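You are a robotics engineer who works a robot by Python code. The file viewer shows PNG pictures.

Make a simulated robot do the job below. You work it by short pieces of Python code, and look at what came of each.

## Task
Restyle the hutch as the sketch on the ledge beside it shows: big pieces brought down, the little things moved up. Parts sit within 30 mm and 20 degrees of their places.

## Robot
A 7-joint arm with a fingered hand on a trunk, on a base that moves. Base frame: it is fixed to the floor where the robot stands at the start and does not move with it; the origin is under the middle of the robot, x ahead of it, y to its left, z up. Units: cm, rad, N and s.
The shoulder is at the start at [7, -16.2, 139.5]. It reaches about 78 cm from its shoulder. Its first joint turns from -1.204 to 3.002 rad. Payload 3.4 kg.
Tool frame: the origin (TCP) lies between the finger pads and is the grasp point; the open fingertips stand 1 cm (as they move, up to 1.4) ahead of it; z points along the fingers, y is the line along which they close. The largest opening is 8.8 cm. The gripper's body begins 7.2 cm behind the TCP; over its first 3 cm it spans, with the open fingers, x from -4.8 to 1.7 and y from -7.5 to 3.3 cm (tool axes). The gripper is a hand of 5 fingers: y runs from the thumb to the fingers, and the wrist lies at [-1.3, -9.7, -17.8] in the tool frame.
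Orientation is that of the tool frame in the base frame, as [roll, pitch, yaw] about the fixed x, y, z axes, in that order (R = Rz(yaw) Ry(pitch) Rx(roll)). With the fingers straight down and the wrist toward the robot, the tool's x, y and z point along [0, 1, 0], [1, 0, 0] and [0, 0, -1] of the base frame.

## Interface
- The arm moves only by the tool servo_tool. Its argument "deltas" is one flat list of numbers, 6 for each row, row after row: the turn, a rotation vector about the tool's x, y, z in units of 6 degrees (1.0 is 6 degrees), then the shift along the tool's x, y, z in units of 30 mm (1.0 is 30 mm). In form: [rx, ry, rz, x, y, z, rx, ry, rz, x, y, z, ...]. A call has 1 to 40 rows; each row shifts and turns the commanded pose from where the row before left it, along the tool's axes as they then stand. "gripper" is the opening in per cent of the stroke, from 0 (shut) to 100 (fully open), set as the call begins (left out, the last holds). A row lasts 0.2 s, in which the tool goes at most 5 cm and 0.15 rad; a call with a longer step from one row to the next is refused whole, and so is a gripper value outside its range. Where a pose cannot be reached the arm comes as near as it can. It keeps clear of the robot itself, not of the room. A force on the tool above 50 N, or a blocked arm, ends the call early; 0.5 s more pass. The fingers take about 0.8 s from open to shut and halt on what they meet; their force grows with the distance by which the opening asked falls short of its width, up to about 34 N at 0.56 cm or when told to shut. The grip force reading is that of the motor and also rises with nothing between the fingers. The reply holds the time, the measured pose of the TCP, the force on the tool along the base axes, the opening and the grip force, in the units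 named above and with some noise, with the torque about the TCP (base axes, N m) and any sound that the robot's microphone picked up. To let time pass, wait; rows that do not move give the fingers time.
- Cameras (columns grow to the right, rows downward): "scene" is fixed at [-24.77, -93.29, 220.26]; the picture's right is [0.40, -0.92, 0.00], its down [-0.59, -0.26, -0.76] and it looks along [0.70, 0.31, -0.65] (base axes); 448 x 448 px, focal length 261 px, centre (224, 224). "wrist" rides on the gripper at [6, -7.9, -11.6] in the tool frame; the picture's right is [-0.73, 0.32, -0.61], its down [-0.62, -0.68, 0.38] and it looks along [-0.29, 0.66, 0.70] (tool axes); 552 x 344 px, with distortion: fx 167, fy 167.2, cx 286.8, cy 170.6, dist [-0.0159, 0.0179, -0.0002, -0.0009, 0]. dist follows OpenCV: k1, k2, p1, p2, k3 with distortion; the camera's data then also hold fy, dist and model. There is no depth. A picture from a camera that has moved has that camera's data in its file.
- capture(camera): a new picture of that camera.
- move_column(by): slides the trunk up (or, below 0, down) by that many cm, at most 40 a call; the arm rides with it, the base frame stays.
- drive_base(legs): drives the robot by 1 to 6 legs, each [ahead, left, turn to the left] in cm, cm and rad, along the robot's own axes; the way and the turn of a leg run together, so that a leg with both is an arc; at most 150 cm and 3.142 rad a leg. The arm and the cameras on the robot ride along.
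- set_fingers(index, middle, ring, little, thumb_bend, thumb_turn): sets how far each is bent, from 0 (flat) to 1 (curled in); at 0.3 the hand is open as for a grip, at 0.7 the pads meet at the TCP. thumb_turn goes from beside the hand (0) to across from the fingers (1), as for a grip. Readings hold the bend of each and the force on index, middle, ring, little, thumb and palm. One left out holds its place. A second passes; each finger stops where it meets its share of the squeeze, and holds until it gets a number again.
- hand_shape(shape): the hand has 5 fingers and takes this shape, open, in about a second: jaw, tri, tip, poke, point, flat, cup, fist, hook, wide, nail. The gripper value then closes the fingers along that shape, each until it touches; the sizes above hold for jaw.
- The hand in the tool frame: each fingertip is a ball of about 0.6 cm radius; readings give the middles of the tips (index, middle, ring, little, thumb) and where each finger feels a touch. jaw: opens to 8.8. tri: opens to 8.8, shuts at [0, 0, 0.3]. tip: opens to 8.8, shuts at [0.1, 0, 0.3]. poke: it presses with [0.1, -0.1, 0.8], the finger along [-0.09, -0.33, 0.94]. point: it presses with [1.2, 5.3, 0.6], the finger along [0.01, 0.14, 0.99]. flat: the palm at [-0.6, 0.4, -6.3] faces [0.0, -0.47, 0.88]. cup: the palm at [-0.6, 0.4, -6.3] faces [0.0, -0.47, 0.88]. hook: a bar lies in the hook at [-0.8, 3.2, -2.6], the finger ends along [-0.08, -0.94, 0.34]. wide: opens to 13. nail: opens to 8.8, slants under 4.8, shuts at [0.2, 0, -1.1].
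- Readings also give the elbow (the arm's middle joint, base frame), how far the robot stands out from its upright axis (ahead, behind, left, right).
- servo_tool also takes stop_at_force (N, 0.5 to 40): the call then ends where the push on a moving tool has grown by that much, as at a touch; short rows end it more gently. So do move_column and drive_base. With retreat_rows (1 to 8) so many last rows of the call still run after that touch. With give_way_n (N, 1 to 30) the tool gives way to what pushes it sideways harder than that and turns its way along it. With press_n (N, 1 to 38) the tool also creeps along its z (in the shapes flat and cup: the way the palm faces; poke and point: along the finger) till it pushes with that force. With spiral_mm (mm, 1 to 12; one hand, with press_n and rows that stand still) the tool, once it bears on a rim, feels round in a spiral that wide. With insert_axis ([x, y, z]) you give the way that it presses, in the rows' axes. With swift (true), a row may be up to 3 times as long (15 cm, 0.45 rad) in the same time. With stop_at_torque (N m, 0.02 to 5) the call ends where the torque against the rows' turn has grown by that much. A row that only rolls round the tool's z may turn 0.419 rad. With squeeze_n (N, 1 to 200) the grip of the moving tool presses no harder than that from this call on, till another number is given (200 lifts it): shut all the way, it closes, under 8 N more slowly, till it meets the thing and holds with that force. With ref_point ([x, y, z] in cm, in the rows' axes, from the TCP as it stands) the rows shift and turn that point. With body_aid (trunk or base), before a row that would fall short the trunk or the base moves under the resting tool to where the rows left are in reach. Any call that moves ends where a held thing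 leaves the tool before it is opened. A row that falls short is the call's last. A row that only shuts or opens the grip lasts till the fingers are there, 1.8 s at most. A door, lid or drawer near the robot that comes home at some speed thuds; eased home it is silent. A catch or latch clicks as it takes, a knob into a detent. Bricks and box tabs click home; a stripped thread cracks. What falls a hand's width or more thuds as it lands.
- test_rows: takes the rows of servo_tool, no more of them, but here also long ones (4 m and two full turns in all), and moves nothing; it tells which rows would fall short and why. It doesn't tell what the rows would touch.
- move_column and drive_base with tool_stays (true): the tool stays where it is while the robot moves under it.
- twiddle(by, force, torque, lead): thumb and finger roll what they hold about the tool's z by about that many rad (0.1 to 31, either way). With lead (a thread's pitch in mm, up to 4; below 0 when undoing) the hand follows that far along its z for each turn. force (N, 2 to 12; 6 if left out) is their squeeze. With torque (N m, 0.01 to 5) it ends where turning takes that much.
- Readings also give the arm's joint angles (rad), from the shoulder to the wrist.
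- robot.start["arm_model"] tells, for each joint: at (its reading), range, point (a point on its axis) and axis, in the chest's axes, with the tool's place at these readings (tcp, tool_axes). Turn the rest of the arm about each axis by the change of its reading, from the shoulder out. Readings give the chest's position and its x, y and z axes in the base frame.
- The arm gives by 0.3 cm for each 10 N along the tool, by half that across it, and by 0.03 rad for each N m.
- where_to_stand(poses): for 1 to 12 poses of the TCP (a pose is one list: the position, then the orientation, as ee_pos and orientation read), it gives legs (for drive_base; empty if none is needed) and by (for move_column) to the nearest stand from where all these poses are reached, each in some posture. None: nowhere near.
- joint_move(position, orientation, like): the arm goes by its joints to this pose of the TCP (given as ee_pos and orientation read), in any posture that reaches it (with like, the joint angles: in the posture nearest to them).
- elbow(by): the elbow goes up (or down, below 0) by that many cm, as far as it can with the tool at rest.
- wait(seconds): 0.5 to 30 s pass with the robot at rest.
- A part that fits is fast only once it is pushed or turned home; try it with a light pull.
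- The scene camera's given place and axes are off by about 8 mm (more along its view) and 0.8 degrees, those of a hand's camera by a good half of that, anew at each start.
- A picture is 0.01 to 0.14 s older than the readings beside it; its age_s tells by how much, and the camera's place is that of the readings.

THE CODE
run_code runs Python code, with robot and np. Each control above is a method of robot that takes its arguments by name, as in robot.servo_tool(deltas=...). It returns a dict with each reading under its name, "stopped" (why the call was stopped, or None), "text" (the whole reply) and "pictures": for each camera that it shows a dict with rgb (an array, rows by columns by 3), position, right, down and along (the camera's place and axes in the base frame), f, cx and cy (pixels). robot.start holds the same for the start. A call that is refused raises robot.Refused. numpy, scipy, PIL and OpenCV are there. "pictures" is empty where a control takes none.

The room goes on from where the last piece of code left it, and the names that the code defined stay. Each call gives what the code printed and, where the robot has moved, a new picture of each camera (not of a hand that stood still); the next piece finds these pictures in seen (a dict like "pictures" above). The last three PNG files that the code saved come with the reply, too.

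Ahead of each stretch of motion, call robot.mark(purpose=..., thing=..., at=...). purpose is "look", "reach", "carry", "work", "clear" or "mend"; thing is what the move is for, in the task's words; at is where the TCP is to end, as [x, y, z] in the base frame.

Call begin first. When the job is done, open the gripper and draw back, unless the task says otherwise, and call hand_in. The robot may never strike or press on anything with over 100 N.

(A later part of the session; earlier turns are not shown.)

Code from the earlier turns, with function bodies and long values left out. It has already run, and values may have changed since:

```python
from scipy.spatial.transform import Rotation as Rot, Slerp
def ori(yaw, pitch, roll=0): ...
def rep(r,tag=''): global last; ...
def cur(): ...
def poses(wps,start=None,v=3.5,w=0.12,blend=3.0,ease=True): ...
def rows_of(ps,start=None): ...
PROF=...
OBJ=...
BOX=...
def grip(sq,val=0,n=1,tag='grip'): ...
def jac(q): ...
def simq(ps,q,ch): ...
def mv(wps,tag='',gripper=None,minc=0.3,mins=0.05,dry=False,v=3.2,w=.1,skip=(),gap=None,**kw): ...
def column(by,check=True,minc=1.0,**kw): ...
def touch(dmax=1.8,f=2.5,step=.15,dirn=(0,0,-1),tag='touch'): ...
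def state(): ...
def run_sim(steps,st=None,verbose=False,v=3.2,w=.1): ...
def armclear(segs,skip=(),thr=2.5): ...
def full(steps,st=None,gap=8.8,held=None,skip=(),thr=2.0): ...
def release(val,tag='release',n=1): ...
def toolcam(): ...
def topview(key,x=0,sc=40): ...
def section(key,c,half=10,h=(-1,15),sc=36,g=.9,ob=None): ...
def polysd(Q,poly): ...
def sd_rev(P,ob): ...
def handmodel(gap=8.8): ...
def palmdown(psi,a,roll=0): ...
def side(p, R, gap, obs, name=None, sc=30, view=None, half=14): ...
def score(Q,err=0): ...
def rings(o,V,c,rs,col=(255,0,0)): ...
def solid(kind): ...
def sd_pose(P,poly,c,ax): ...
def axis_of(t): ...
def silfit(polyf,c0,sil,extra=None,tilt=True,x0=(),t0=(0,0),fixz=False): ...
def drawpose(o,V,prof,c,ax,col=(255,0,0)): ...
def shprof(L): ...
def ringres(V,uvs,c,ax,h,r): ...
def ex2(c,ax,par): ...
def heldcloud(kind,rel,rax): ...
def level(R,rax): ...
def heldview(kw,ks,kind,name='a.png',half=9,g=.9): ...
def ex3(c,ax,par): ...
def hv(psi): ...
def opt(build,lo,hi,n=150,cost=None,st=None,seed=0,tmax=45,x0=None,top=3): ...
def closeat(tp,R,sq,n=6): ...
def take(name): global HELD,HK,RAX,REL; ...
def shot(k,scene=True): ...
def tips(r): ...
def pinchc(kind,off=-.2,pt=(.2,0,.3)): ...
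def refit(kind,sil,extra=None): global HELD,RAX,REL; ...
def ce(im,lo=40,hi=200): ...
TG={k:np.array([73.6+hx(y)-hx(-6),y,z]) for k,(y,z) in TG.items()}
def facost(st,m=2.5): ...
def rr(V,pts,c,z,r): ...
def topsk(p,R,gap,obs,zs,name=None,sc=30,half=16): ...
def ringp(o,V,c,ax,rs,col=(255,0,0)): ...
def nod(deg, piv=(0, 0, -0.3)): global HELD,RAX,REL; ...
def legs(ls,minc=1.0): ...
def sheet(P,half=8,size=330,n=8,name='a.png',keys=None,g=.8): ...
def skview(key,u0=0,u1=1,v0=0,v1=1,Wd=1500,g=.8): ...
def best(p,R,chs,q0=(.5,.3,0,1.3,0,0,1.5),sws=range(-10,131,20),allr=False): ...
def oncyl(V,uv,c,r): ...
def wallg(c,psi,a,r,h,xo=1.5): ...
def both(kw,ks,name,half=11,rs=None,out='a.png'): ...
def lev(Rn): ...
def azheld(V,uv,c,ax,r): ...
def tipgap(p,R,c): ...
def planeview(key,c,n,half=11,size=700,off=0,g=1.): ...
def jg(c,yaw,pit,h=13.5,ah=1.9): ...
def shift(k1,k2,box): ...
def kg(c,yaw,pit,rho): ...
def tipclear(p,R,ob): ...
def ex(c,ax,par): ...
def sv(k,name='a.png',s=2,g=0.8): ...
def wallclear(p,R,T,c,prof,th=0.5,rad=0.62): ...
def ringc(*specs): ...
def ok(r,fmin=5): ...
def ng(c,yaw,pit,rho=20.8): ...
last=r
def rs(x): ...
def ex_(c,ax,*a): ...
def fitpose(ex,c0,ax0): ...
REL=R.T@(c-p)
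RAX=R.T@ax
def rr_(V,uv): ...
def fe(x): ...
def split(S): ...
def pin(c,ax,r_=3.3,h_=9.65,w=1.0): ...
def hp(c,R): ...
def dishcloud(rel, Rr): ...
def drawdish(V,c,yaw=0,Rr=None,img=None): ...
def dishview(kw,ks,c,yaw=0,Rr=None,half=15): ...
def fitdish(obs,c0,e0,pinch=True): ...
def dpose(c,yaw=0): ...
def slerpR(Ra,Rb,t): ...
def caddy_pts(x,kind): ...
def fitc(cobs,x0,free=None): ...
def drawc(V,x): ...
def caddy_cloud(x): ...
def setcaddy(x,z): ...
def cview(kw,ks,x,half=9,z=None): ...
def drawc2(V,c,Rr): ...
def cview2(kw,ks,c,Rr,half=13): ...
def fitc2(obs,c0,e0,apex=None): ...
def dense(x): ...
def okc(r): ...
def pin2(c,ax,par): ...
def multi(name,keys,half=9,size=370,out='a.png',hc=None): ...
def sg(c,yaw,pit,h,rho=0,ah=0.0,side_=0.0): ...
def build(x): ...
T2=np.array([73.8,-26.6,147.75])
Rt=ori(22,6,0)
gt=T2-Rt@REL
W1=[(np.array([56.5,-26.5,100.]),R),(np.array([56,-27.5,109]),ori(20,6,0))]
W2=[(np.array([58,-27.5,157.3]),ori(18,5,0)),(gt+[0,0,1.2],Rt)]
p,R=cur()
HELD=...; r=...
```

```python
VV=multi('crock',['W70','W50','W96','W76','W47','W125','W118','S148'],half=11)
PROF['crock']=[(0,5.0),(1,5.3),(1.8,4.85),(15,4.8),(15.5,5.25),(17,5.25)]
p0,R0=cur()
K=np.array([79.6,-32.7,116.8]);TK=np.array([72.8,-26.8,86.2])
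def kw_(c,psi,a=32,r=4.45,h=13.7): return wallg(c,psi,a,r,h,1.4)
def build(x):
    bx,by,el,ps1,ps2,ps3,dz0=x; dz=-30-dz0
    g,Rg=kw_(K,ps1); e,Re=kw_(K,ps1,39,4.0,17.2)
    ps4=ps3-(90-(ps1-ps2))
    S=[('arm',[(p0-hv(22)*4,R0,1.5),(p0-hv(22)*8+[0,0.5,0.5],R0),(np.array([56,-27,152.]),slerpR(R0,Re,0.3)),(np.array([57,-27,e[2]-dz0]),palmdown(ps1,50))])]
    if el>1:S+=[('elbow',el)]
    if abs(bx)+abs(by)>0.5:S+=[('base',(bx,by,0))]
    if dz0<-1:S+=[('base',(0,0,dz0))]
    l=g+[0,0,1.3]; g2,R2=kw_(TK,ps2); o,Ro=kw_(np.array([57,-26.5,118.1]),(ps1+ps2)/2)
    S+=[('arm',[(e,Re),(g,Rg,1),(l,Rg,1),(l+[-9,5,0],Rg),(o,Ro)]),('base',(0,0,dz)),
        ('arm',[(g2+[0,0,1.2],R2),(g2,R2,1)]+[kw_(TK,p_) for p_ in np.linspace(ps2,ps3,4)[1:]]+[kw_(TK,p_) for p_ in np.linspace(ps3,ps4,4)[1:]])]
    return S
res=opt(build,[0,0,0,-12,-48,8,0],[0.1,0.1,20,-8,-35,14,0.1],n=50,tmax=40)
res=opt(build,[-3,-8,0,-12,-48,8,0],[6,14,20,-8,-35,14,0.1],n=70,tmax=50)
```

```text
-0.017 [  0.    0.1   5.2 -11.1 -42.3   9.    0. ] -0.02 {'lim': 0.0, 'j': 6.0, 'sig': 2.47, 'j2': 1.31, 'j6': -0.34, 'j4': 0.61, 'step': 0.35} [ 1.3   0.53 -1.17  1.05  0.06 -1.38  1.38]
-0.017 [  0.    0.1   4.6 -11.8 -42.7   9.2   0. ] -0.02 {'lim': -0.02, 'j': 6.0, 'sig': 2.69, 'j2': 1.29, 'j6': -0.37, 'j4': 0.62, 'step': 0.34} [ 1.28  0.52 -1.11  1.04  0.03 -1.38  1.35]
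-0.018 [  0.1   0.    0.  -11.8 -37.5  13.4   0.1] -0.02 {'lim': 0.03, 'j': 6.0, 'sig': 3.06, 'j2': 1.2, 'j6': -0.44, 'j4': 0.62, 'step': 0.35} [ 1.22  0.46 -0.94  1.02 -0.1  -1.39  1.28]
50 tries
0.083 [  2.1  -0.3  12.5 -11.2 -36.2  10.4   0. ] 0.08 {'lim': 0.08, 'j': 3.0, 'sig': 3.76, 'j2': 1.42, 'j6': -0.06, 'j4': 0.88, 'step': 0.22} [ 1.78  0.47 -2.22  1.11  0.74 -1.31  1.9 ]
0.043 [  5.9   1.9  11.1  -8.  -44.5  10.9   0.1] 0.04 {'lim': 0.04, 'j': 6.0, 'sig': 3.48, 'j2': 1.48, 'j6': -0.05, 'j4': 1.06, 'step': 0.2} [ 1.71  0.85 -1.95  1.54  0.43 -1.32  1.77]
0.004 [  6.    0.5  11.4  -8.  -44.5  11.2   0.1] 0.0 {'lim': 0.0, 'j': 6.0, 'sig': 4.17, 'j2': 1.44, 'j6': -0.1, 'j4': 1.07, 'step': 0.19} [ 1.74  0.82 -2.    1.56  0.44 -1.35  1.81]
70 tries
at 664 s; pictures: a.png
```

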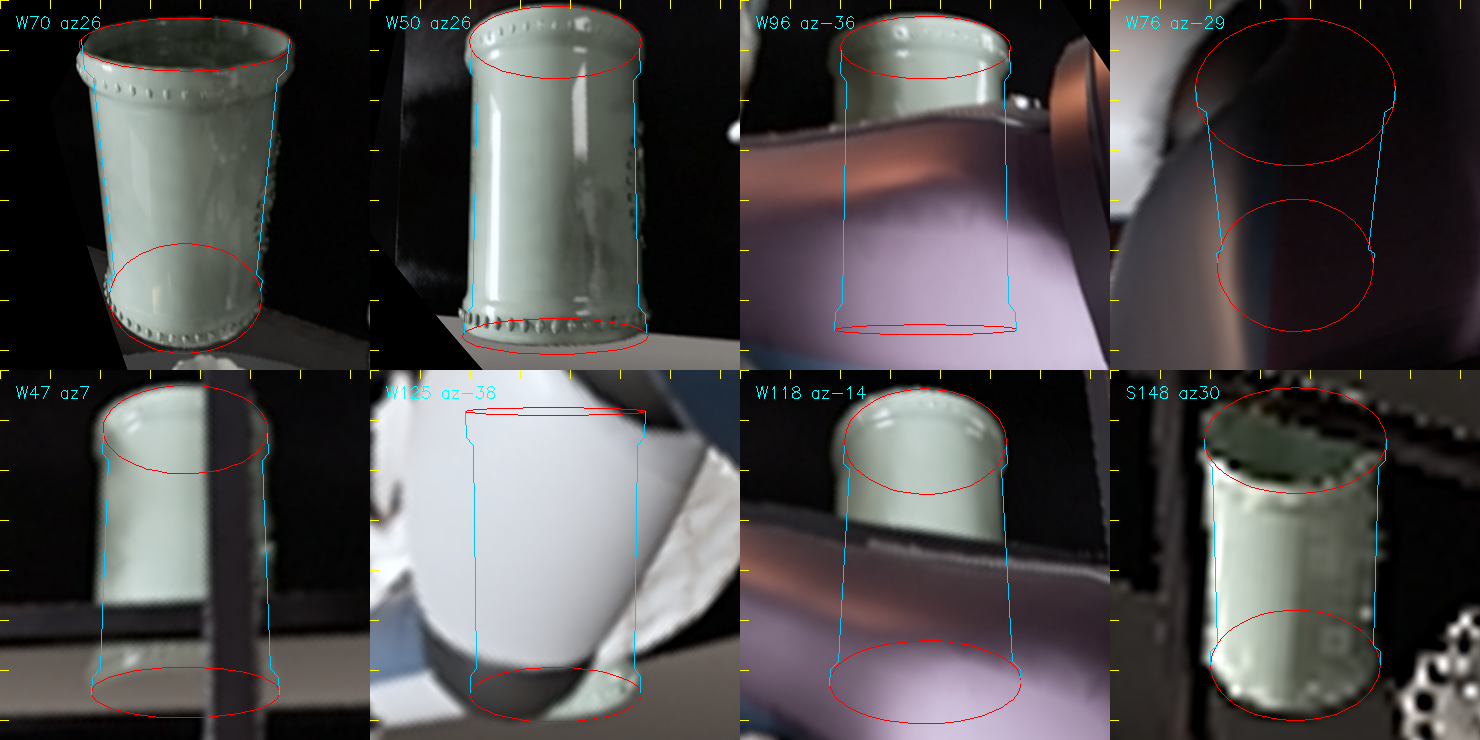

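```python
PROF['crock']=[(0,5.2),(1,5.55),(1.8,5.1),(14.8,5.1),(15.4,5.55),(16.9,5.45)]
K=np.array([79.8,-32.55,116.8]);OBJ['crock']=('crock',*K)
TK=np.array([72.6,-26.7,86.2])
def kw_(c,psi,a=32,r=4.75,h=13.6): return wallg(c,psi,a,r,h,1.4)
def build(x):
    bx,el,ps1,ps2,ps3,b2x,b2y,dz=x
    g,Rg=kw_(K,ps1); e,Re=kw_(K,ps1,39,4.3,17.1)
    ps4=ps3-(88-(ps1-ps2))
    S=[('arm',[(p0-hv(22)*4,R0,1.5),(p0-hv(22)*8+[0,0.5,0.5],R0),(np.array([56,-27,152.]),slerpR(R0,Re,0.3)),(np.array([57,-27,e[2]]),palmdown(ps1,50))])]
    if el>1:S+=[('elbow',el)]
    if abs(bx)>0.5:S+=[('base',(bx,0,0))]
    l=g+[0,0,1.3]; g2,R2=kw_(TK,ps2); o,Ro=kw_(np.array([57-b2x*0.5,-26.5,118.1]),ps1-10)
    S+=[('arm',[(e,Re),(g,Rg,1),(l,Rg,1),(l+[-9,5,0],Rg),(o,Ro)]),('stay',(b2x,b2y,0)),('base',(0,0,dz)),
        ('arm',[(g2+[-8,0,1.5],R2),(g2+[0,0,1.2],R2),(g2,R2,1)]+[kw_(TK,p_) for p_ in np.linspace(ps2,ps3,4)[1:]]+[kw_(TK,p_) for p_ in np.linspace(ps3,ps4,4)[1:]])]
    return S
res=opt(build,[0,0,-12,-50,8,-3,0,-30],[4,18,-9,-35,14,6,28,-22],n=160,tmax=100)
```

```text
0.132 [  3.9  12.3 -11.1 -39.5  10.9  -3.    2.1 -26.1] 0.13 {'lim': 0.14, 'j': 6.0, 'sig': 4.38, 'j2': 1.42, 'j6': 0.05, 'j4': 1.03, 'step': 0.2} [ 1.69  0.56 -2.19  1.12  0.6  -1.18  1.92]
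0.132 [  4.   11.7 -11.  -39.4  11.5  -2.5   7.  -25.5] 0.13 {'lim': 0.23, 'j': 6.0, 'sig': 4.05, 'j2': 1.48, 'j6': 0.26, 'j4': 0.95, 'step': 0.2} [ 1.63  0.67 -2.09  1.1   0.5  -1.1   1.85]
0.132 [  4.   11.3 -11.4 -40.5  11.2  -2.2   4.8 -26.3] 0.13 {'lim': 0.14, 'j': 6.0, 'sig': 3.98, 'j2': 1.46, 'j6': 0.14, 'j4': 1.05, 'step': 0.2} [ 1.56  0.7  -1.87  1.18  0.41 -1.21  1.76]
160 tries
at 664 s; pictures: none, as the robot has not moved
```

```python
def build(x):
    bx,by,el,ps1,ps2,ps3,dz,ox=x
    g,Rg=kw_(K,ps1); e,Re=kw_(K,ps1,39,4.3,17.1)
    ps4=ps3-(88-(ps1-ps2))
    S=[('arm',[(p0-hv(22)*4,R0,1.5),(p0-hv(22)*8+[0,0.5,0.5],R0),(np.array([56,-28,152.]),slerpR(R0,Re,0.3)),(np.array([ox,-27.5-by,e[2]]),palmdown(ps1,50))])]
    S+=[('elbow',el),('base',(bx,by,0))]
    l=g+[0,0,1.3]; g2,R2=kw_(TK,ps2); o,Ro=kw_(np.array([57,-26.5,118.1]),ps1-10)
    S+=[('arm',[(e,Re),(g,Rg,1),(l,Rg,1),(l+[-9,5,0],Rg),(o,Ro)]),('base',(0,0,dz)),
        ('arm',[(g2+[-8,0,1.5],R2),(g2+[0,0,1.2],R2),(g2,R2,1)]+[kw_(TK,p_) for p_ in np.linspace(ps2,ps3,4)[1:]]+[kw_(TK,p_) for p_ in np.linspace(ps3,ps4,4)[1:]])]
    return S
res=opt(build,[0,0,6,-12,-45,8,-29,53],[4,7,16,-9,-35,14,-22,56],n=120,tmax=90)
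```

```text
0.031 [  3.1   1.8   9.5  -9.3 -38.3   8.9 -22.4  55.5] 0.03 {'lim': 0.03, 'j': 6.0, 'sig': 2.92, 'j2': 1.5, 'j6': -0.08, 'j4': 0.87, 'step': 0.22} [ 1.17  0.64 -1.28  1.2   0.05 -1.38  1.58]
0.024 [  3.2   2.8   8.5  -9.1 -39.    8.  -23.   55.1] 0.02 {'lim': 0.04, 'j': 6.0, 'sig': 2.79, 'j2': 1.52, 'j6': -0.08, 'j4': 0.82, 'step': 0.31} [ 1.06  0.62 -1.03  1.2  -0.08 -1.37  1.44]
0.022 [  2.9   2.7   8.5  -9.4 -38.5   8.5 -22.8  55.7] 0.02 {'lim': 0.05, 'j': 6.0, 'sig': 2.72, 'j2': 1.51, 'j6': -0.05, 'j4': 0.8, 'step': 0.26} [ 1.12  0.63 -1.16  1.17 -0.01 -1.36  1.51]
120 tries
at 664 s; pictures: none, as the robot has not moved
```

```python
def build(x):
    bx,el,ps1,ps2,ps3,b2x,b2y,dz=x
    g,Rg=kw_(K,ps1); e,Re=kw_(K,ps1,39,4.3,17.1)
    ps4=ps3-(88-(ps1-ps2))
    S=[('arm',[(p0-hv(22)*4,R0,1.5),(p0-hv(22)*8+[0,0.5,0.5],R0),(np.array([56,-27,152.]),slerpR(R0,Re,0.3)),(np.array([56,-27,e[2]]),palmdown(ps1,50))])]
    if el>1:S+=[('elbow',el)]
    if abs(bx)>0.5:S+=[('base',(bx,0,0))]
    l=g+[0,0,1.3]; g2,R2=kw_(TK,ps2); o,Ro=kw_(np.array([57,-26.5,118.1]),ps1-10)
    S+=[('arm',[(e,Re),(g,Rg,1),(l,Rg,1),(l+[-9,5,0],Rg),(o,Ro)])]
    if abs(b2x)+abs(b2y)>0.5:S+=[('base',(b2x,b2y,0))]
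    S+=[('base',(0,0,dz)),('arm',[(g2+[-10,0,1.5],R2),(g2+[0,0,1.2],R2),(g2,R2,1)]),('arm',[kw_(TK,p_) for p_ in np.linspace(ps2,ps3,4)[1:]]),('arm',[kw_(TK,p_) for p_ in np.linspace(ps3,ps4,4)[1:]])]
    return S
for x in ([3,12,-10,-42,10,0,0,-26],[3,14,-10,-45,5,0,6,-26],[3,12,-10,-45,5,-2,8,-26],[0,12,-10,-45,5,0,8,-26]):
    print(x);o=run_sim(build(x),state(),True)
```

```text
[3, 12, -10, -42, 10, 0, 0, -26]
 arm {'lim': 0.24, 'j': 6.0, 'sig': 8.25, 'j2': 1.15, 'j6': -0.69, 'j4': 1.07, 'step': 0.13} err 0 step 0.13 end [ 0.2   1.14 -0.11  2.    0.07 -0.69  1.09] sw 67
 elbow [ 1.68  1.45 -1.93  2.   -0.27 -0.75  1.86] sw 100
 arm {'lim': 0.16, 'j': 3.0, 'sig': 4.11, 'j2': 1.45, 'j6': -0.16, 'j4': 0.95, 'step': 0.21} err 0 step 0.21 end [ 2.16  1.41 -2.33  2.27  0.27 -1.14  1.62] sw 100
 arm {'lim': -0.03, 'j': 6.0, 'sig': 9.39, 'j2': 1.41, 'j6': -1.14, 'j4': 1.39, 'step': 0.17} err 0 step 0.17 end [ 1.75  0.67 -2.21  1.39  0.49 -1.21  1.97] sw 120
 arm {'lim': 0.2, 'j': 6.0, 'sig': 4.91, 'j2': 1.11, 'j6': -0.0, 'j4': 1.32, 'step': 0.16} err 0 step 0.16 end [ 1.67  1.11 -2.05  1.32 -0.16 -0.    1.88] sw 110
 arm {'lim': 0.16, 'j': 6.0, 'sig': 4.91, 'j2': 1.11, 'j6': -0.0, 'j4': 1.32, 'step': 0.16} err 0 step 0.16 end [ 1.75  0.61 -2.24  1.33  0.56 -1.25  2.  ] sw 122
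[3, 14, -10, -45, 5, 0, 6, -26]
 arm {'lim': 0.24, 'j': 6.0, 'sig': 8.25, 'j2': 1.15, 'j6': -0.69, 'j4': 1.07, 'step': 0.13} err 0 step 0.13 end [ 0.2   1.14 -0.11  2.    0.07 -0.69  1.09] sw 67
 elbow [ 2.11  1.41 -2.41  2.   -0.31 -0.77  1.98] sw 105
 arm {'lim': -0.43, 'j': 3.0, 'sig': 6.24, 'j2': 1.41, 'j6': -0.13, 'j4': 0.95, 'step': 0.21} err 0 step 0.21 end [ 2.64  1.13 -3.    2.27  0.2  -1.06  2.  ] sw 121
 arm {'lim': -0.43, 'j': 3.0, 'sig': 7.87, 'j2': 1.13, 'j6': -0.99, 'j4': 1.28, 'step': 0.16} err 0 step 0.16 end [ 1.89  0.59 -2.6   1.28  0.66 -0.99  2.14] sw 140
 arm {'lim': -0.08, 'j': 3.0, 'sig': 3.57, 'j2': 1.13, 'j6': 0.07, 'j4': 1.18, 'step': 0.25} err 0 step 0.25 end [ 1.57  1.13 -1.92  1.18 -0.55  0.07  2.24] sw 107
 arm {'lim': -0.22, 'j': 3.0, 'sig': 3.52, 'j2': 1.13, 'j6': 0.07, 'j4': 1.18, 'step': 0.26} err 0 step 0.26 end [ 1.92  0.48 -2.75  1.23  0.79 -0.95  2.22] sw 149
[3, 12, -10, -45, 5, -2, 8, -26]
 arm {'lim': 0.24, 'j': 6.0, 'sig': 8.25, 'j2': 1.15, 'j6': -0.69, 'j4': 1.07, 'step': 0.13} err 0 step 0.13 end [ 0.2   1.14 -0.11  2.    0.07 -0.69  1.09] sw 67
 elbow [ 1.68  1.45 -1.93  2.   -0.27 -0.75  1.86] sw 100
 arm {'lim': 0.16, 'j': 3.0, 'sig': 4.11, 'j2': 1.45, 'j6': -0.16, 'j4': 0.95, 'step': 0.21} err 0 step 0.21 end [ 2.16  1.41 -2.33  2.27  0.27 -1.14  1.62] sw 100
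 arm {'lim': 0.15, 'j': 6.0, 'sig': 8.48, 'j2': 1.41, 'j6': -0.99, 'j4': 1.1, 'step': 0.18} err 0 step 0.18 end [ 1.71  0.68 -2.23  1.1   0.54 -0.99  1.88] sw 122
 arm {'lim': 0.3, 'j': 3.0, 'sig': 5.17, 'j2': 1.04, 'j6': 0.2, 'j4': 0.95, 'step': 0.17} err 0 step 0.17 end [ 1.56  1.03 -1.95  0.95 -0.05  0.2   1.78] sw 110
 arm {'lim': 0.23, 'j': 3.0, 'sig': 5.15, 'j2': 1.04, 'j6': 0.2, 'j4': 0.95, 'step': 0.16} err 0 step 0.16 end [ 1.72  0.62 -2.3   1.05  0.62 -1.    1.91] sw 127
[0, 12, -10, -45, 5, 0, 8, -26]
 arm {'lim': 0.24, 'j': 6.0, 'sig': 8.25, 'j2': 1.15, 'j6': -0.69, 'j4': 1.07, 'step': 0.13} err 0 step 0.13 end [ 0.2   1.14 -0.11  2.    0.07 -0.69  1.09] sw 67
 elbow [ 1.68  1.45 -1.93  2.   -0.27 -0.75  1.86] sw 100
 arm {'lim': -0.1, 'j': 3.0, 'sig': 2.58, 'j2': 1.45, 'j6': 0.05, 'j4': 0.62, 'step': 0.27} err 0 step 0.27 end [ 2.2   1.29 -2.41  2.16  0.28 -1.08  1.71] sw 105
 arm {'lim': 0.15, 'j': 3.0, 'sig': 7.65, 'j2': 1.29, 'j6': -0.93, 'j4': 1.02, 'step': 0.19} err 0 step 0.19 end [ 1.71  0.63 -2.29  1.02  0.6  -0.93  1.89] sw 126
 arm {'lim': 0.25, 'j': 3.0, 'sig': 5.29, 'j2': 1.0, 'j6': 0.24, 'j4': 0.87, 'step': 0.17} err 0 step 0.17 end [ 1.54  0.99 -1.93  0.87 -0.07  0.24  1.8 ] sw 110
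 arm {'lim': 0.16, 'j': 3.0, 'sig': 5.25, 'j2': 1.0, 'j6': 0.24, 'j4': 0.87, 'step': 0.16} err 0 step 0.16 end [ 1.72  0.56 -2.38  0.96  0.69 -0.94  1.92] sw 131
at 664 s; pictures: none, as the robot has not moved
```

```python
x=[3,12,-10,-45,5,-2,8,-26]; S=build(x)
full(S[:3]+[('arm',S[3][1][:2])],gap=3.9,skip=('c2','crock'),thr=2.5)
robot.mark(purpose='clear',thing='second candlestick',at=[float(v) for v in S[0][1][1][0]])
r=mv(S[0][1][:2],'back',skip=('c2',))
shot(149);both('W149','S149','c2',half=10,out='b.png')
g,Rg=kw_(K,-10); e,Re=kw_(K,-10,39,4.3,17.1)
robot.mark(purpose='reach',thing='green crock',at=[float(v) for v in g])
r=mv(S[0][1][2:],'down',gripper=44)
r=robot.elbow(by=12);rep(r,'elbow')
r=legs([(3,0)])
r=mv([(e-hv(-10)*7,Re)],'pre')
shot(150);Vw,Vs=both('W150','S150','crock',half=12)
```

```text
arm {'lim': 0.24, 'j': 6.0, 'sig': 8.25, 'j2': 1.15, 'j6': -0.69, 'j4': 1.07, 'step': 0.13} err 0 step 0.13 end [ 0.2   1.14 -0.11  2.    0.07 -0.69  1.09] sw 67
 elbow [ 1.68  1.45 -1.93  2.   -0.27 -0.75  1.86] sw 100
 arm {'lim': 0.18, 'j': 3.0, 'sig': 4.04, 'j2': 1.45, 'j6': -0.15, 'j4': 0.94, 'step': 0.21} err 0 step 0.21 end [ 1.83  0.78 -2.38  0.94  0.55 -0.15  1.63] sw 127
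score 0.12 {'lim': 0.18, 'j': 3.0, 'sig': 4.04, 'j2': 1.45, 'j6': -0.15, 'j4': 0.94, 'step': 0.21}
clear(21 rows): [(0.7, 'postR', 'palm', 4)]
clear(3 rows): []
clear(11 rows): [(2.1, 'postR', 'palm', 5)]
forearm: []
clear(6 rows): [(0.5, 'postR', 'palm', 5)]
  joints 0.24 {'lim': 0.34, 'j': 6.0, 'sig': 8.6, 'j2': 0.71, 'j6': -0.87, 'j4': 1.07, 'step': 0.09} step 0.09
back t 665.6 pos [66.13, -29.11, 156.43] F [0.0, 0.3, 0.0] M [-0.01, -0.01, -0.02] gap 4.93 ff [0.0, 0.0, 0.1, 0.0, 0.0, 0.0] q [1.134, 0.686, -0.115, 1.449, 0.391, -1.075, 1.686] elb [29.53, -25.09, 136.94] base [-0.18, 10.7, -0.007] chz 144.47  
clear(18 rows): [(0.7, 'postR', 'fing', 0)]
  joints 0.23 {'lim': 0.23, 'j': 6.0, 'sig': 8.53, 'j2': 1.14, 'j6': -0.69, 'j4': 1.45, 'step': 0.1} step 0.1
down t 670.5 pos [56.28, -27.26, 133.94] F [-0.2, 0.0, -0.3] M [0.02, 0.01, 0.02] gap 3.85 ff [0.0, 0.0, 0.0, 0.0, 0.1, 0.0] q [0.253, 1.136, -0.159, 1.972, 0.08, -0.679, 1.073] elb [12.13, -33.4, 131.88] base [-0.18, 10.7, -0.007] chz 144.41  
elbow t 672.5 pos [56.26, -27.26, 133.93] F [0.9, 0.1, -0.5] M [0.05, -0.01, 0.01] gap 3.85 ff [0.0, 0.1, 0.0, 0.0, 0.1, 0.0] q [1.26, 1.431, -1.475, 1.969, -0.251, -0.717, 1.784] elb [12.94, -35.59, 143.01] base [-0.19, 10.7, -0.007] chz 144.84  
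clear(3 rows): []
drive t 673.9 pos [59.34, -27.29, 133.87] F [0.0, 0.4, 0.2] M [0.01, 0.01, -0.01] gap 3.85 ff [0.0, 0.1, 0.1, 0.0, 0.0, 0.0] q [1.258, 1.429, -1.471, 1.969, -0.25, -0.716, 1.78] elb [16.28, -35.66, 142.77] base [2.43, 10.56, -0.01] chz 144.86  
clear(5 rows): []
  joints 0.14 {'lim': 0.54, 'j': 4.0, 'sig': 6.46, 'j2': 1.43, 'j6': -0.51, 'j4': 1.47, 'step': 0.19} step 0.19
pre t 676.0 pos [68.7, -29.25, 133.95] F [0.1, -0.2, -0.5] M [-0.02, -0.03, 0.02] gap 3.85 ff [0.0, 0.1, 0.1, 0.1, 0.0, 0.0] q [1.475, 1.145, -1.543, 1.473, 0.347, -0.518, 1.265] elb [24.38, -32.38, 143.44] base [2.42, 10.56, -0.01] chz 144.87
at 676 s; pictures: scene, wrist, b.png, a.png
```

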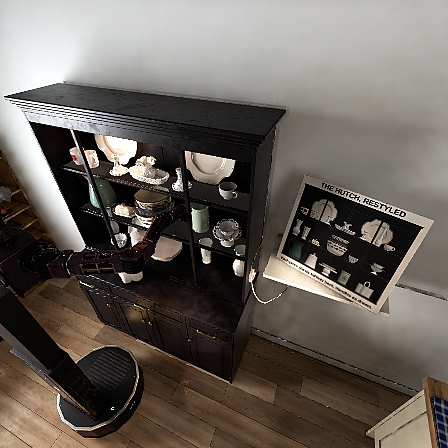

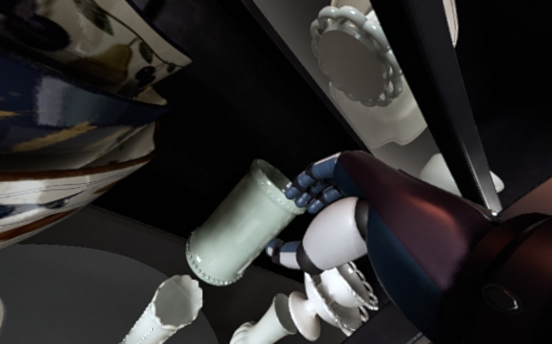

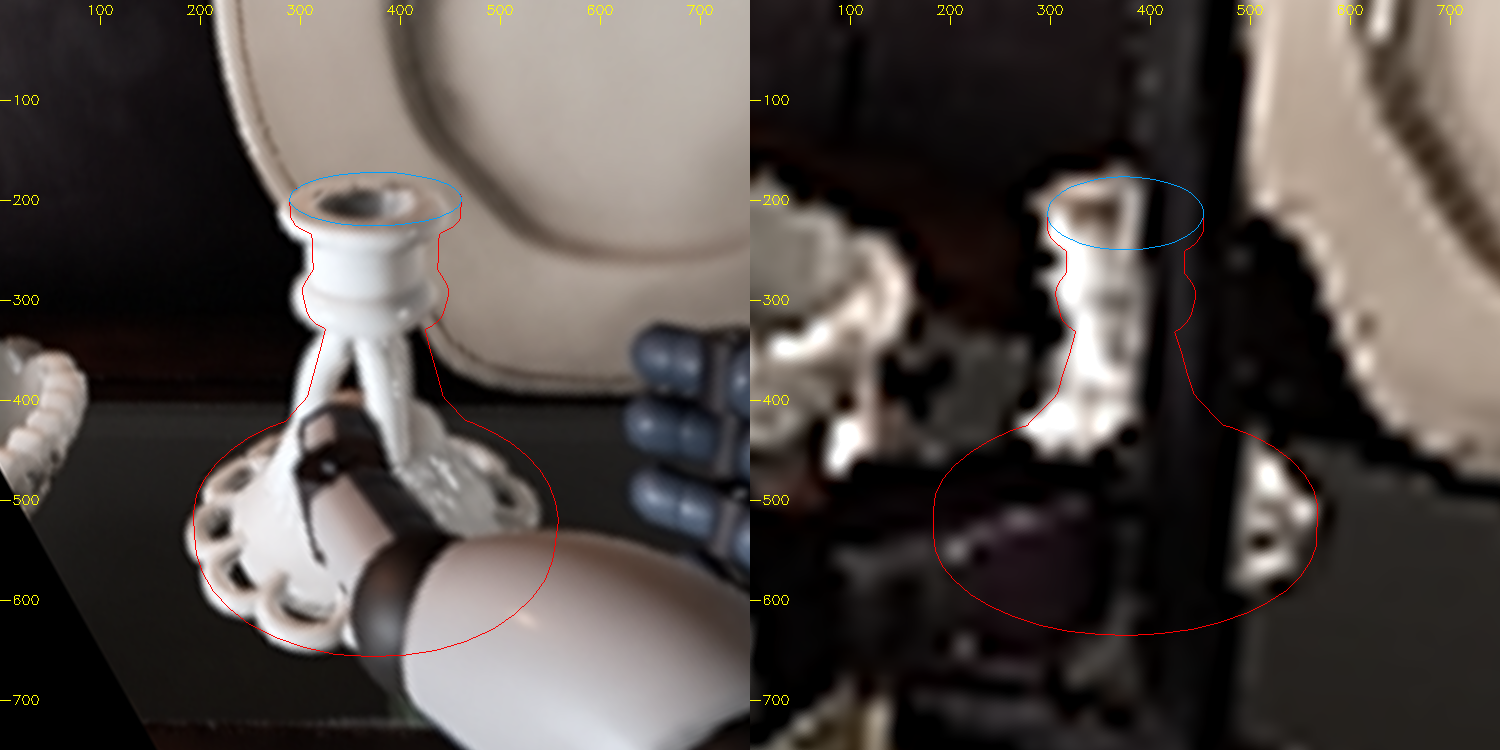

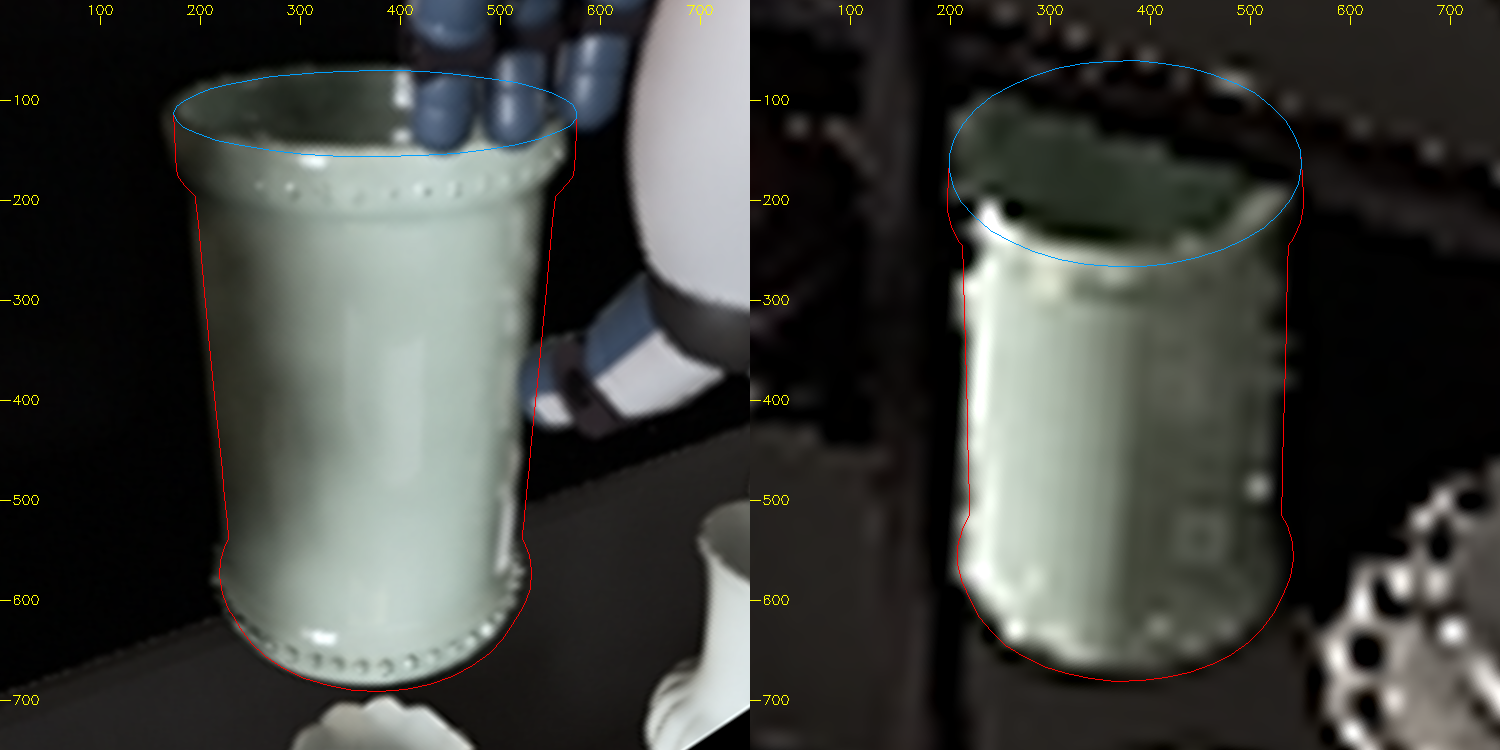

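```python
K=np.array([79.98,-32.35,116.9]);OBJ['crock']=('crock',*K)
e,Re=kw_(K,-10,39,4.35,17.1); m_,Rm_=kw_(K,-10,35,4.3,15.3); g,Rg=kw_(K,-10,32,4.7,13.7)
T=np.array(last['fingertips'])
for q,Rq in ((e,Re),(m_,Rm_),(g,Rg)): print(wallclear(q,Rq,T,K,PROF['crock'],th=0.45))
r=mv([(e,Re,2),(m_,Rm_,1),(g,Rg,0.8)],'astride',skip=('crock',),w=0.06);tips(r)
if r['stopped'] is None and max(r['finger forces'])<3.5:
    r=closeat(g+0.1*hv(-10),Rg,32,n=7);r=grip(32,n=2)
shot(151);Vw,Vs=both('W151','S151','crock',half=12)
```

```text
[1.93 2.45 2.49 2.33 0.21]
[1.62 2.27 2.07 1.14 0.71]
[0.98 1.56 1.44 0.82 1.19]
clear(10 rows): []
  joints 0.03 {'lim': 0.69, 'j': 3.0, 'sig': 2.82, 'j2': 1.15, 'j6': -0.27, 'j4': 0.91, 'step': 0.13} step 0.13
Traceback (most recent call last):
  File "code270", line 5, in <module>
    r=mv([(e,Re,2),(m_,Rm_,1),(g,Rg,0.8)],'astride',skip=('crock',),w=0.06);tips(r)
  File "code35", line 9, in mv
    assert s[0]>mins,'joint margin'
           ^^^^^^^^^
AssertionError: joint margin
at 676 s; pictures: none, as the robot has not moved
```

```python
e,Re=kw_(K,-10,39,4.6,17.1); m_,Rm_=kw_(K,-10,35,4.45,15.3)
l=g+[0,0,1.3];o_,Ro=kw_(np.array([57,-26.5,118.1]),-20)
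o=run_sim(split([('arm',[(e,Re,2),(m_,Rm_,1),(g,Rg,0.8),(l,Rg,1),(l+[-9,5,0],Rg),(o_,Ro)])]),state(),True)
print(robot.test_rows(deltas=rows_of(poses([(e,Re,2),(m_,Rm_,1),(g,Rg,0.8)])))['text'] if False else '')
```

```text
arm {'lim': 0.9, 'j': 6.0, 'sig': 4.19, 'j2': 1.15, 'j6': -0.31, 'j4': 1.01, 'step': 0.12} err 0 step 0.12 end [ 1.55  0.9  -1.65  1.01  0.55 -0.31  1.11] sw 95
 arm {'lim': 0.77, 'j': 3.0, 'sig': 3.29, 'j2': 0.9, 'j6': -0.28, 'j4': 0.94, 'step': 0.08} err 0 step 0.08 end [ 1.6   0.86 -1.79  0.94  0.76 -0.28  1.  ] sw 101
 arm {'lim': 0.69, 'j': 3.0, 'sig': 2.82, 'j2': 0.86, 'j6': -0.27, 'j4': 0.91, 'step': 0.05} err 0 step 0.05 end [ 1.62  0.84 -1.87  0.91  0.9  -0.27  0.93] sw 105
 arm {'lim': 0.67, 'j': 3.0, 'sig': 2.79, 'j2': 0.84, 'j6': -0.27, 'j4': 0.91, 'step': 0.02} err 0 step 0.02 end [ 1.65  0.84 -1.9   0.92  0.96 -0.29  0.88] sw 105
 arm {'lim': 0.67, 'j': 3.0, 'sig': 2.79, 'j2': 1.15, 'j6': -0.29, 'j4': 0.92, 'step': 0.19} err 0 step 0.19 end [ 1.6   1.15 -1.71  1.63  0.45 -0.68  1.29] sw 95
 arm {'lim': 0.25, 'j': 6.0, 'sig': 7.83, 'j2': 1.44, 'j6': -0.68, 'j4': 1.63, 'step': 0.13} err 0 step 0.13 end [ 1.57  1.44 -1.7   2.26  0.27 -1.16  1.52] sw 94
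at 676 s; pictures: none, as the robot has not moved
```

```python
r=mv([(e,Re,2),(m_,Rm_,1),(g,Rg,0.8)],'astride',skip=('crock',),w=0.06,mins=0.0);tips(r)
if r['stopped'] is None and max(r['finger forces'])<3.5:
    r=closeat(g+0.1*hv(-10),Rg,32,n=7);r=grip(32,n=2)
shot(151);Vw,Vs=both('W151','S151','crock',half=12)
```

```text
clear(10 rows): []
  joints 0.03 {'lim': 0.7, 'j': 3.0, 'sig': 2.82, 'j2': 1.15, 'j6': -0.28, 'j4': 0.91, 'step': 0.13} step 0.13
astride t 678.3 pos [75.65, -30.31, 130.51] F [-0.7, -0.3, 0.3] M [-0.04, -0.01, -0.02] gap 3.85 ff [0.1, 0.0, 0.0, 0.0, 0.0, 0.1] q [1.621, 0.824, -1.892, 0.901, 0.901, -0.267, 0.935] elb [32.29, -26.49, 145.26] base [2.42, 10.56, -0.01] chz 145.1  
   [[0.51, 2.51, 0.37], [-0.88, 2.46, 0.37], [-2.3, 2.65, 0.01], [-3.57, 2.75, -1.0], [0.04, -2.6, 0.28]] None mean None gf 0.0
close t 681.0 pos [75.58, -30.02, 130.47] F [-0.4, -0.1, -5.7] M [0.14, 0.28, 0.01] gap 0.28 ff [20.1, 4.4, 3.3, 2.3, 24.9, 0.0] q [1.625, 0.824, -1.89, 0.916, 0.901, -0.286, 0.937] elb [32.01, -26.57, 145.56] base [2.42, 10.56, -0.01] chz 145.05  
   [[0.52, 0.8, 0.38], [-0.85, 0.42, 0.15], [-2.26, 0.51, 0.02], [-3.48, 1.61, -1.01], [0.4, -0.61, 0.19]] [[0.81, 0.72, 0.11], [-0.88, 0.0, 0.03], [-2.31, 0.25, -0.2], [-4.07, 1.95, -2.74], [0.2, -0.46, 0.53]] [0.7, -0.48, -0.25] 32.4
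grip t 681.7 pos [75.69, -29.88, 130.41] F [0.5, 0.0, -5.1] M [0.18, 0.31, 0.0] gap 0.16 ff [22.1, 5.1, 3.0, 2.9, 29.2, 0.1] q [1.627, 0.824, -1.892, 0.916, 0.906, -0.286, 0.934] elb [32.01, -26.57, 145.56] base [2.42, 10.56, -0.01] chz 145.05  
  gf 32.3 tips [[0.5, 0.99, 0.35], [-1.06, 0.17, 0.14], [-2.32, 0.39, 0.02], [-3.53, 1.28, -1.02], [0.45, -0.5, 0.07]] [('touch', [[0.66, 0.75, 0.12], [-1.07, -0.08, -0.01], [-2.28, 0.14, -0.25], [-4.08, 1.71, -2.88], [0.19, -0.35, 0.53]])]
at 682 s; pictures: scene, wrist, a.png
```

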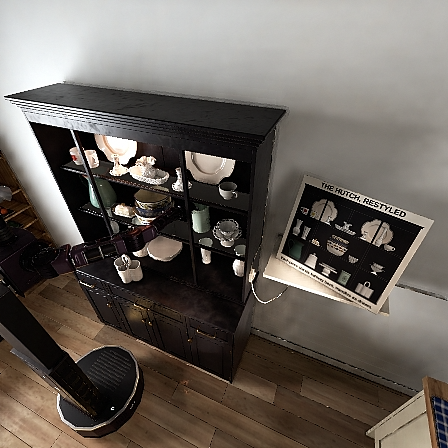

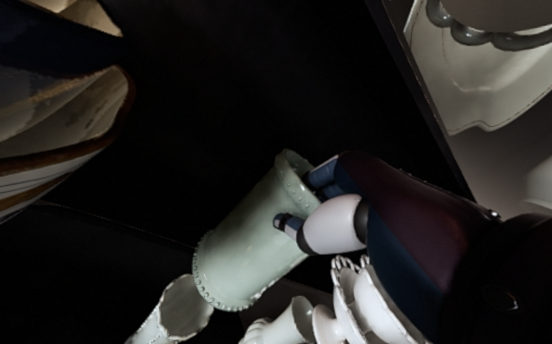

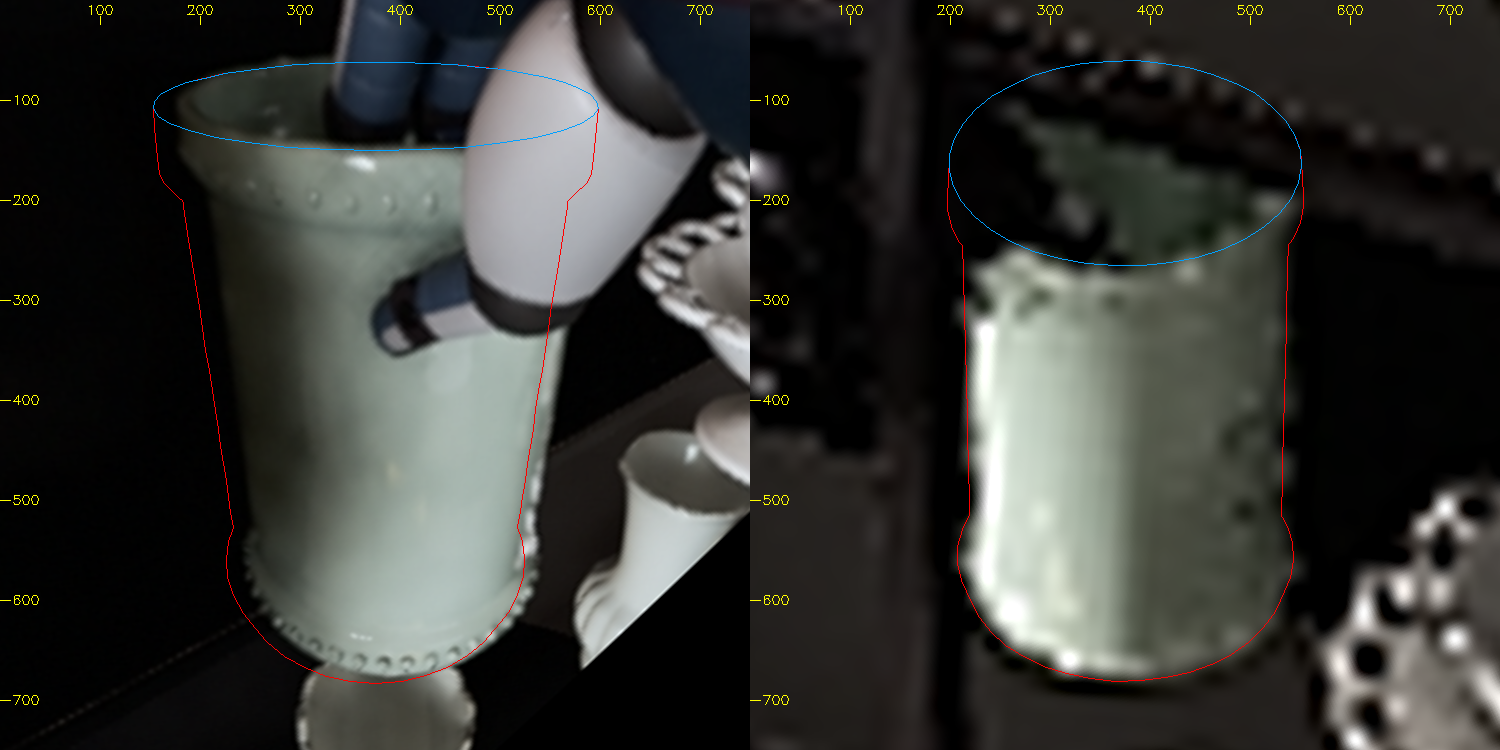

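```python
OBJ['crock']=('crock',80.0,-32.95,117.05);take('crock')
p,R=cur()
robot.mark(purpose='carry',thing='green crock',at=[70,-22.5,100])
Ro=Rot.from_euler('z',-10,degrees=True).as_matrix()@R
W=[(p+[-0.3,0.3,1.2],R,0.6),(p+[-9,5.6,1.2],R,2),hp([57,-26.3,118.2],Ro)]
r=mv(W,'out',minc=-0.5,mins=0.0,gap=0.2,v=2.2);tips(r)
shot(152);Vw,Vs=heldview('W152','S152','crock',half=12)
```

```text
clear(16 rows): [(0.4, 'mid', 'HELD', 0)]
  joints 0.04 {'lim': 0.21, 'j': 6.0, 'sig': 2.88, 'j2': 1.41, 'j6': -0.29, 'j4': 0.92, 'step': 0.14} step 0.14
out t 685.7 pos [53.44, -22.56, 131.67] F [-0.4, -0.7, -7.7] M [0.22, 0.22, 0.01] gap 0.08 ff [22.6, 6.5, 3.5, 3.1, 31.4, 0.0] q [1.56, 1.391, -1.682, 2.264, 0.278, -1.21, 1.538] elb [17.47, -35.44, 144.28] base [2.43, 10.56, -0.01] chz 144.7  
   [[0.38, 0.79, 0.25], [-1.06, 0.17, 0.14], [-2.42, 0.28, 0.01], [-3.63, 1.07, -1.12], [0.3, -0.49, 0.05]] [[0.54, 0.8, -0.05], [-0.94, -0.09, 0.08], [-2.4, -0.1, -0.19], [-3.55, 0.95, -1.23], [-0.01, -0.43, 0.44]] mean None gf 32.0
held base [ 57.31 -26.32 118.35] axis [-0.01 -0.    1.  ]
at 686 s; pictures: scene, wrist, a.png
```

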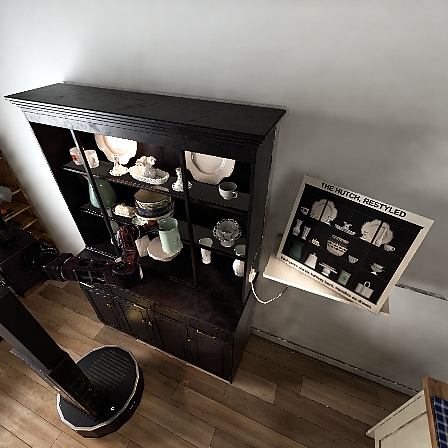

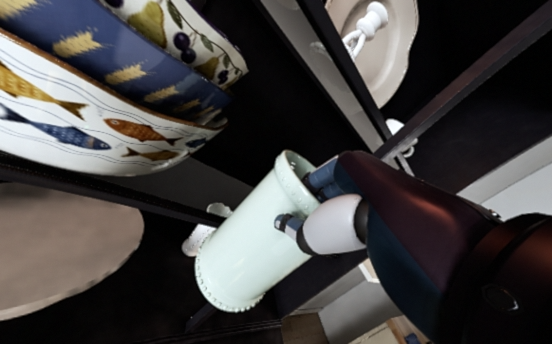

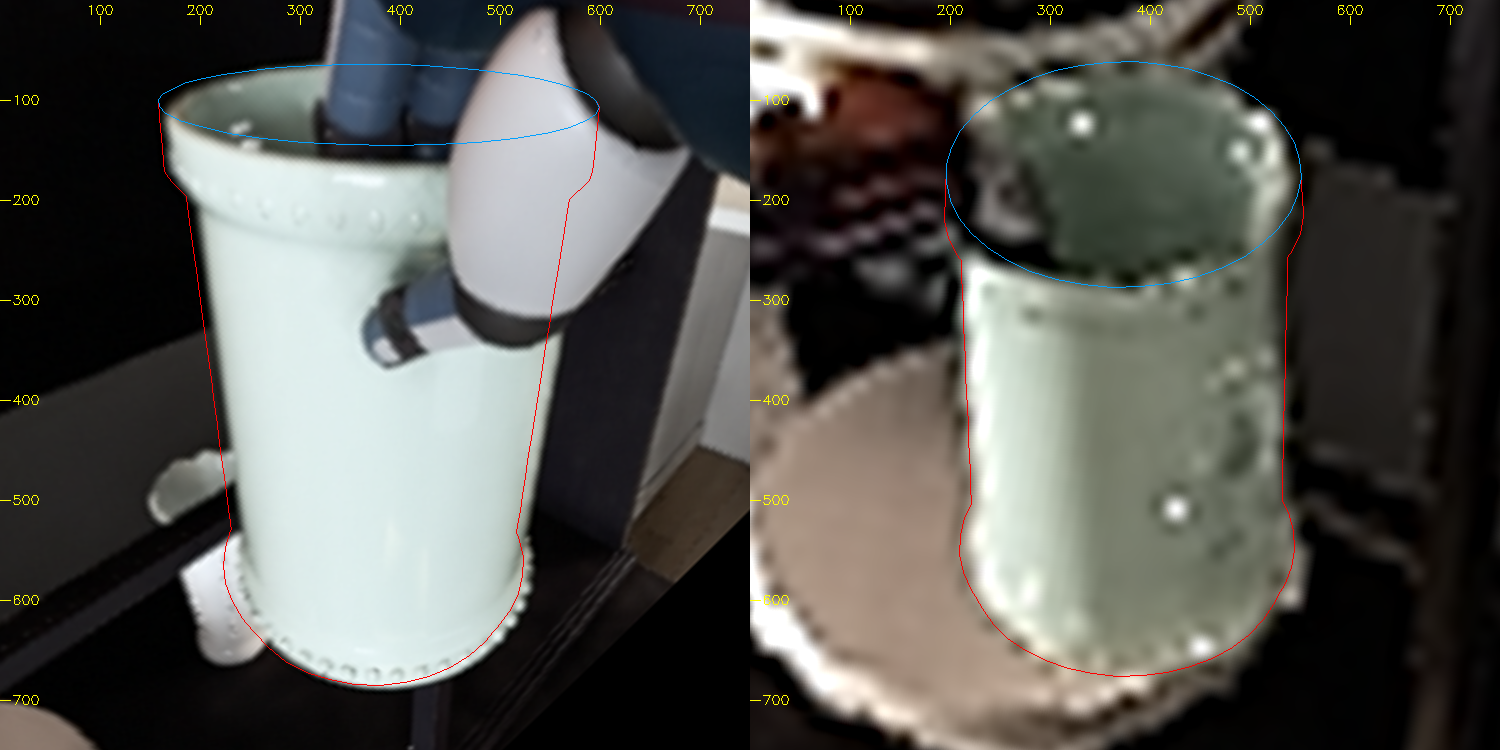

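```python
import inspect
print(cur())
print(OBJ)
print(BOX)
print(TG)
print(PROF.keys())
print(PROF['crock'])
print(REL,RAX,HELD is None)
```

```text
(array([ 53.44, -22.56, 131.67]), array([[ 0.35,  0.79,  0.5 ],
       [ 0.94, -0.3 , -0.18],
       [ 0.01,  0.53, -0.85]]))
{'bud': ('bud', np.float64(80.4), np.float64(43.6), 86.2), 'bulb': ('bulb', 81.8, -58.4, 86.2), 'flared': ('flared', np.float64(81.4), np.float64(-33.7), 86.2), 'bowl': ('bowl', np.float64(70.1), np.float64(29.9), 86.2), 'pitcher': ('pitcher', np.float64(75.5), np.float64(37.9), 116.8), 'cup': ('cup', np.float64(74.2), np.float64(-52.0), 147.6), 'bowls': ('bowls', np.float64(73.5), np.float64(-5.8), 116.8), 'butter': ('butter', 72.8, 19.1, 116.8), 'c1': ('candle', 73.5, 14.6, 147.9), 'stand': ('stand', 72.7, -7.4, 86.2), 'red': ('mug', 73.0, 43.4, 147.75), 'compote': ('compote', np.float64(74.15), np.float64(-52.0), np.float64(116.8)), 'yel': ('mug', 73.1, 33.6, 147.75), 'sherbet': ('sherbet', 74.1, -52.0, 120.95), 'jar': ('jarb', 72.85, 12.8, 86.2), 'lid': ('lid', 72.75, 12.8, 101.3), 't1': ('tubeb', np.float64(50.92584098070969), np.float64(10.871989082177075), np.float64(83.9)), 't3': ('tubeb', np.float64(52.093718213342704), np.float64(2.5621107816382835), np.float64(83.9)), 't2': ('tubes', np.float64(47.870391579408654), np.float64(6.205567302105829), np.float64(83.9)), 'epv': ('epv', 73.7, -6.1, 147.9), 'c2': ('candle', np.float64(73.72458270013922), np.float64(-26.49379694384047), 147.75)}
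{'postL': (59.9, 61.9, 22.2, 24.2, 80, 176), 'postR': (59.4, 61.7, -37.4, -35.5, 80, 176), 'sideL': (59.2, 92, 53, 55, 80, 190), 'sideR': (59.2, 92, -68.2, -65.9, 80, 190), 'back': (87.5, 95, -70, 55, 0, 200), 'floor': (58.5, 92, -68, 54, 70, 86.4), 'counter': (41, 92, -70, 55, 0, 83.9), 'mid': (64.4, 92, -66, 54, 115, 116.8), 'top': (64.8, 92, -66, 52, 145.8, 147.9), 'head': (59.8, 62.6, -68, 54, 174.3, 190), 'ceil': (59.2, 92, -68, 54, 177.5, 190), 'crown': (53, 92, -73, 59, 182, 190), 'platL': (81.3, 88, 7, 40, 147.6, 175), 'platR': (81.3, 88, -52, -20, 147.6, 175), 'relish': (82, 89, 15, 33, 86.2, 102.2), 'phandle': (74, 77, 44, 51.5, 125.2, 140.2), 'butter': (68.5, 77, 10.5, 27.5, 117.2, 120.2), 'ledge': (55, 90, -135, -76, 116, 122), 'sketch': (57, 90, -135, -80, 122, 165), 'dish': (68.2, 79, -18.8, 6.2, 147.9, 151.9), 'chandle': (np.float64(51.1), np.float64(53.1), np.float64(3.6999999999999997), np.float64(9.9), 95.9, 103.10000000000001)}
{'red': array([ 72.98,  43.5 , 147.9 ]), 'yel': array([ 73.11,  33.8 , 147.9 ]), 'c1': array([ 73.35,  14.  , 147.9 ]), 'dish': array([ 73.61,  -6.5 , 147.9 ]), 'c2': array([ 73.86, -26.6 , 147.9 ]), 'bud': array([ 74.05, -41.8 , 147.9 ]), 'bulb': array([ 72.96,  45.3 , 116.8 ]), 'flared': array([ 73.11,  33.4 , 116.8 ]), 'bowl': array([ 73.86, -27.  , 116.8 ]), 'compote': array([ 74.17, -51.5 , 116.8 ]), 'pitcher': array([73.07, 36.2 , 86.2 ]), 'jar': array([73.36, 13.4 , 86.2 ]), 'stand': array([73.61, -7.2 , 86.2 ]), 'crock': array([ 73.87, -27.4 ,  86.2 ]), 'caddy': array([ 74.16, -50.8 ,  86.2 ])}
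dict_keys(['mug', 'candle', 'bud', 'bulb', 'flared', 'bowl', 'compote', 'pitcher', 'jar', 'stand', 'crock', 'cup', 'bowls', 'tube', 'epv', 'butter', 'relish', 'dishend', 'sherbet', 'jarb', 'lid', 'tubeb', 'tubes'])
[(0, 5.2), (1, 5.55), (1.8, 5.1), (14.8, 5.1), (15.4, 5.55), (16.9, 5.45)]
[-2.29 -2.85 13.9 ] [ 0.    0.52 -0.85] False
at 686 s; pictures: none, as the robot has not moved
```

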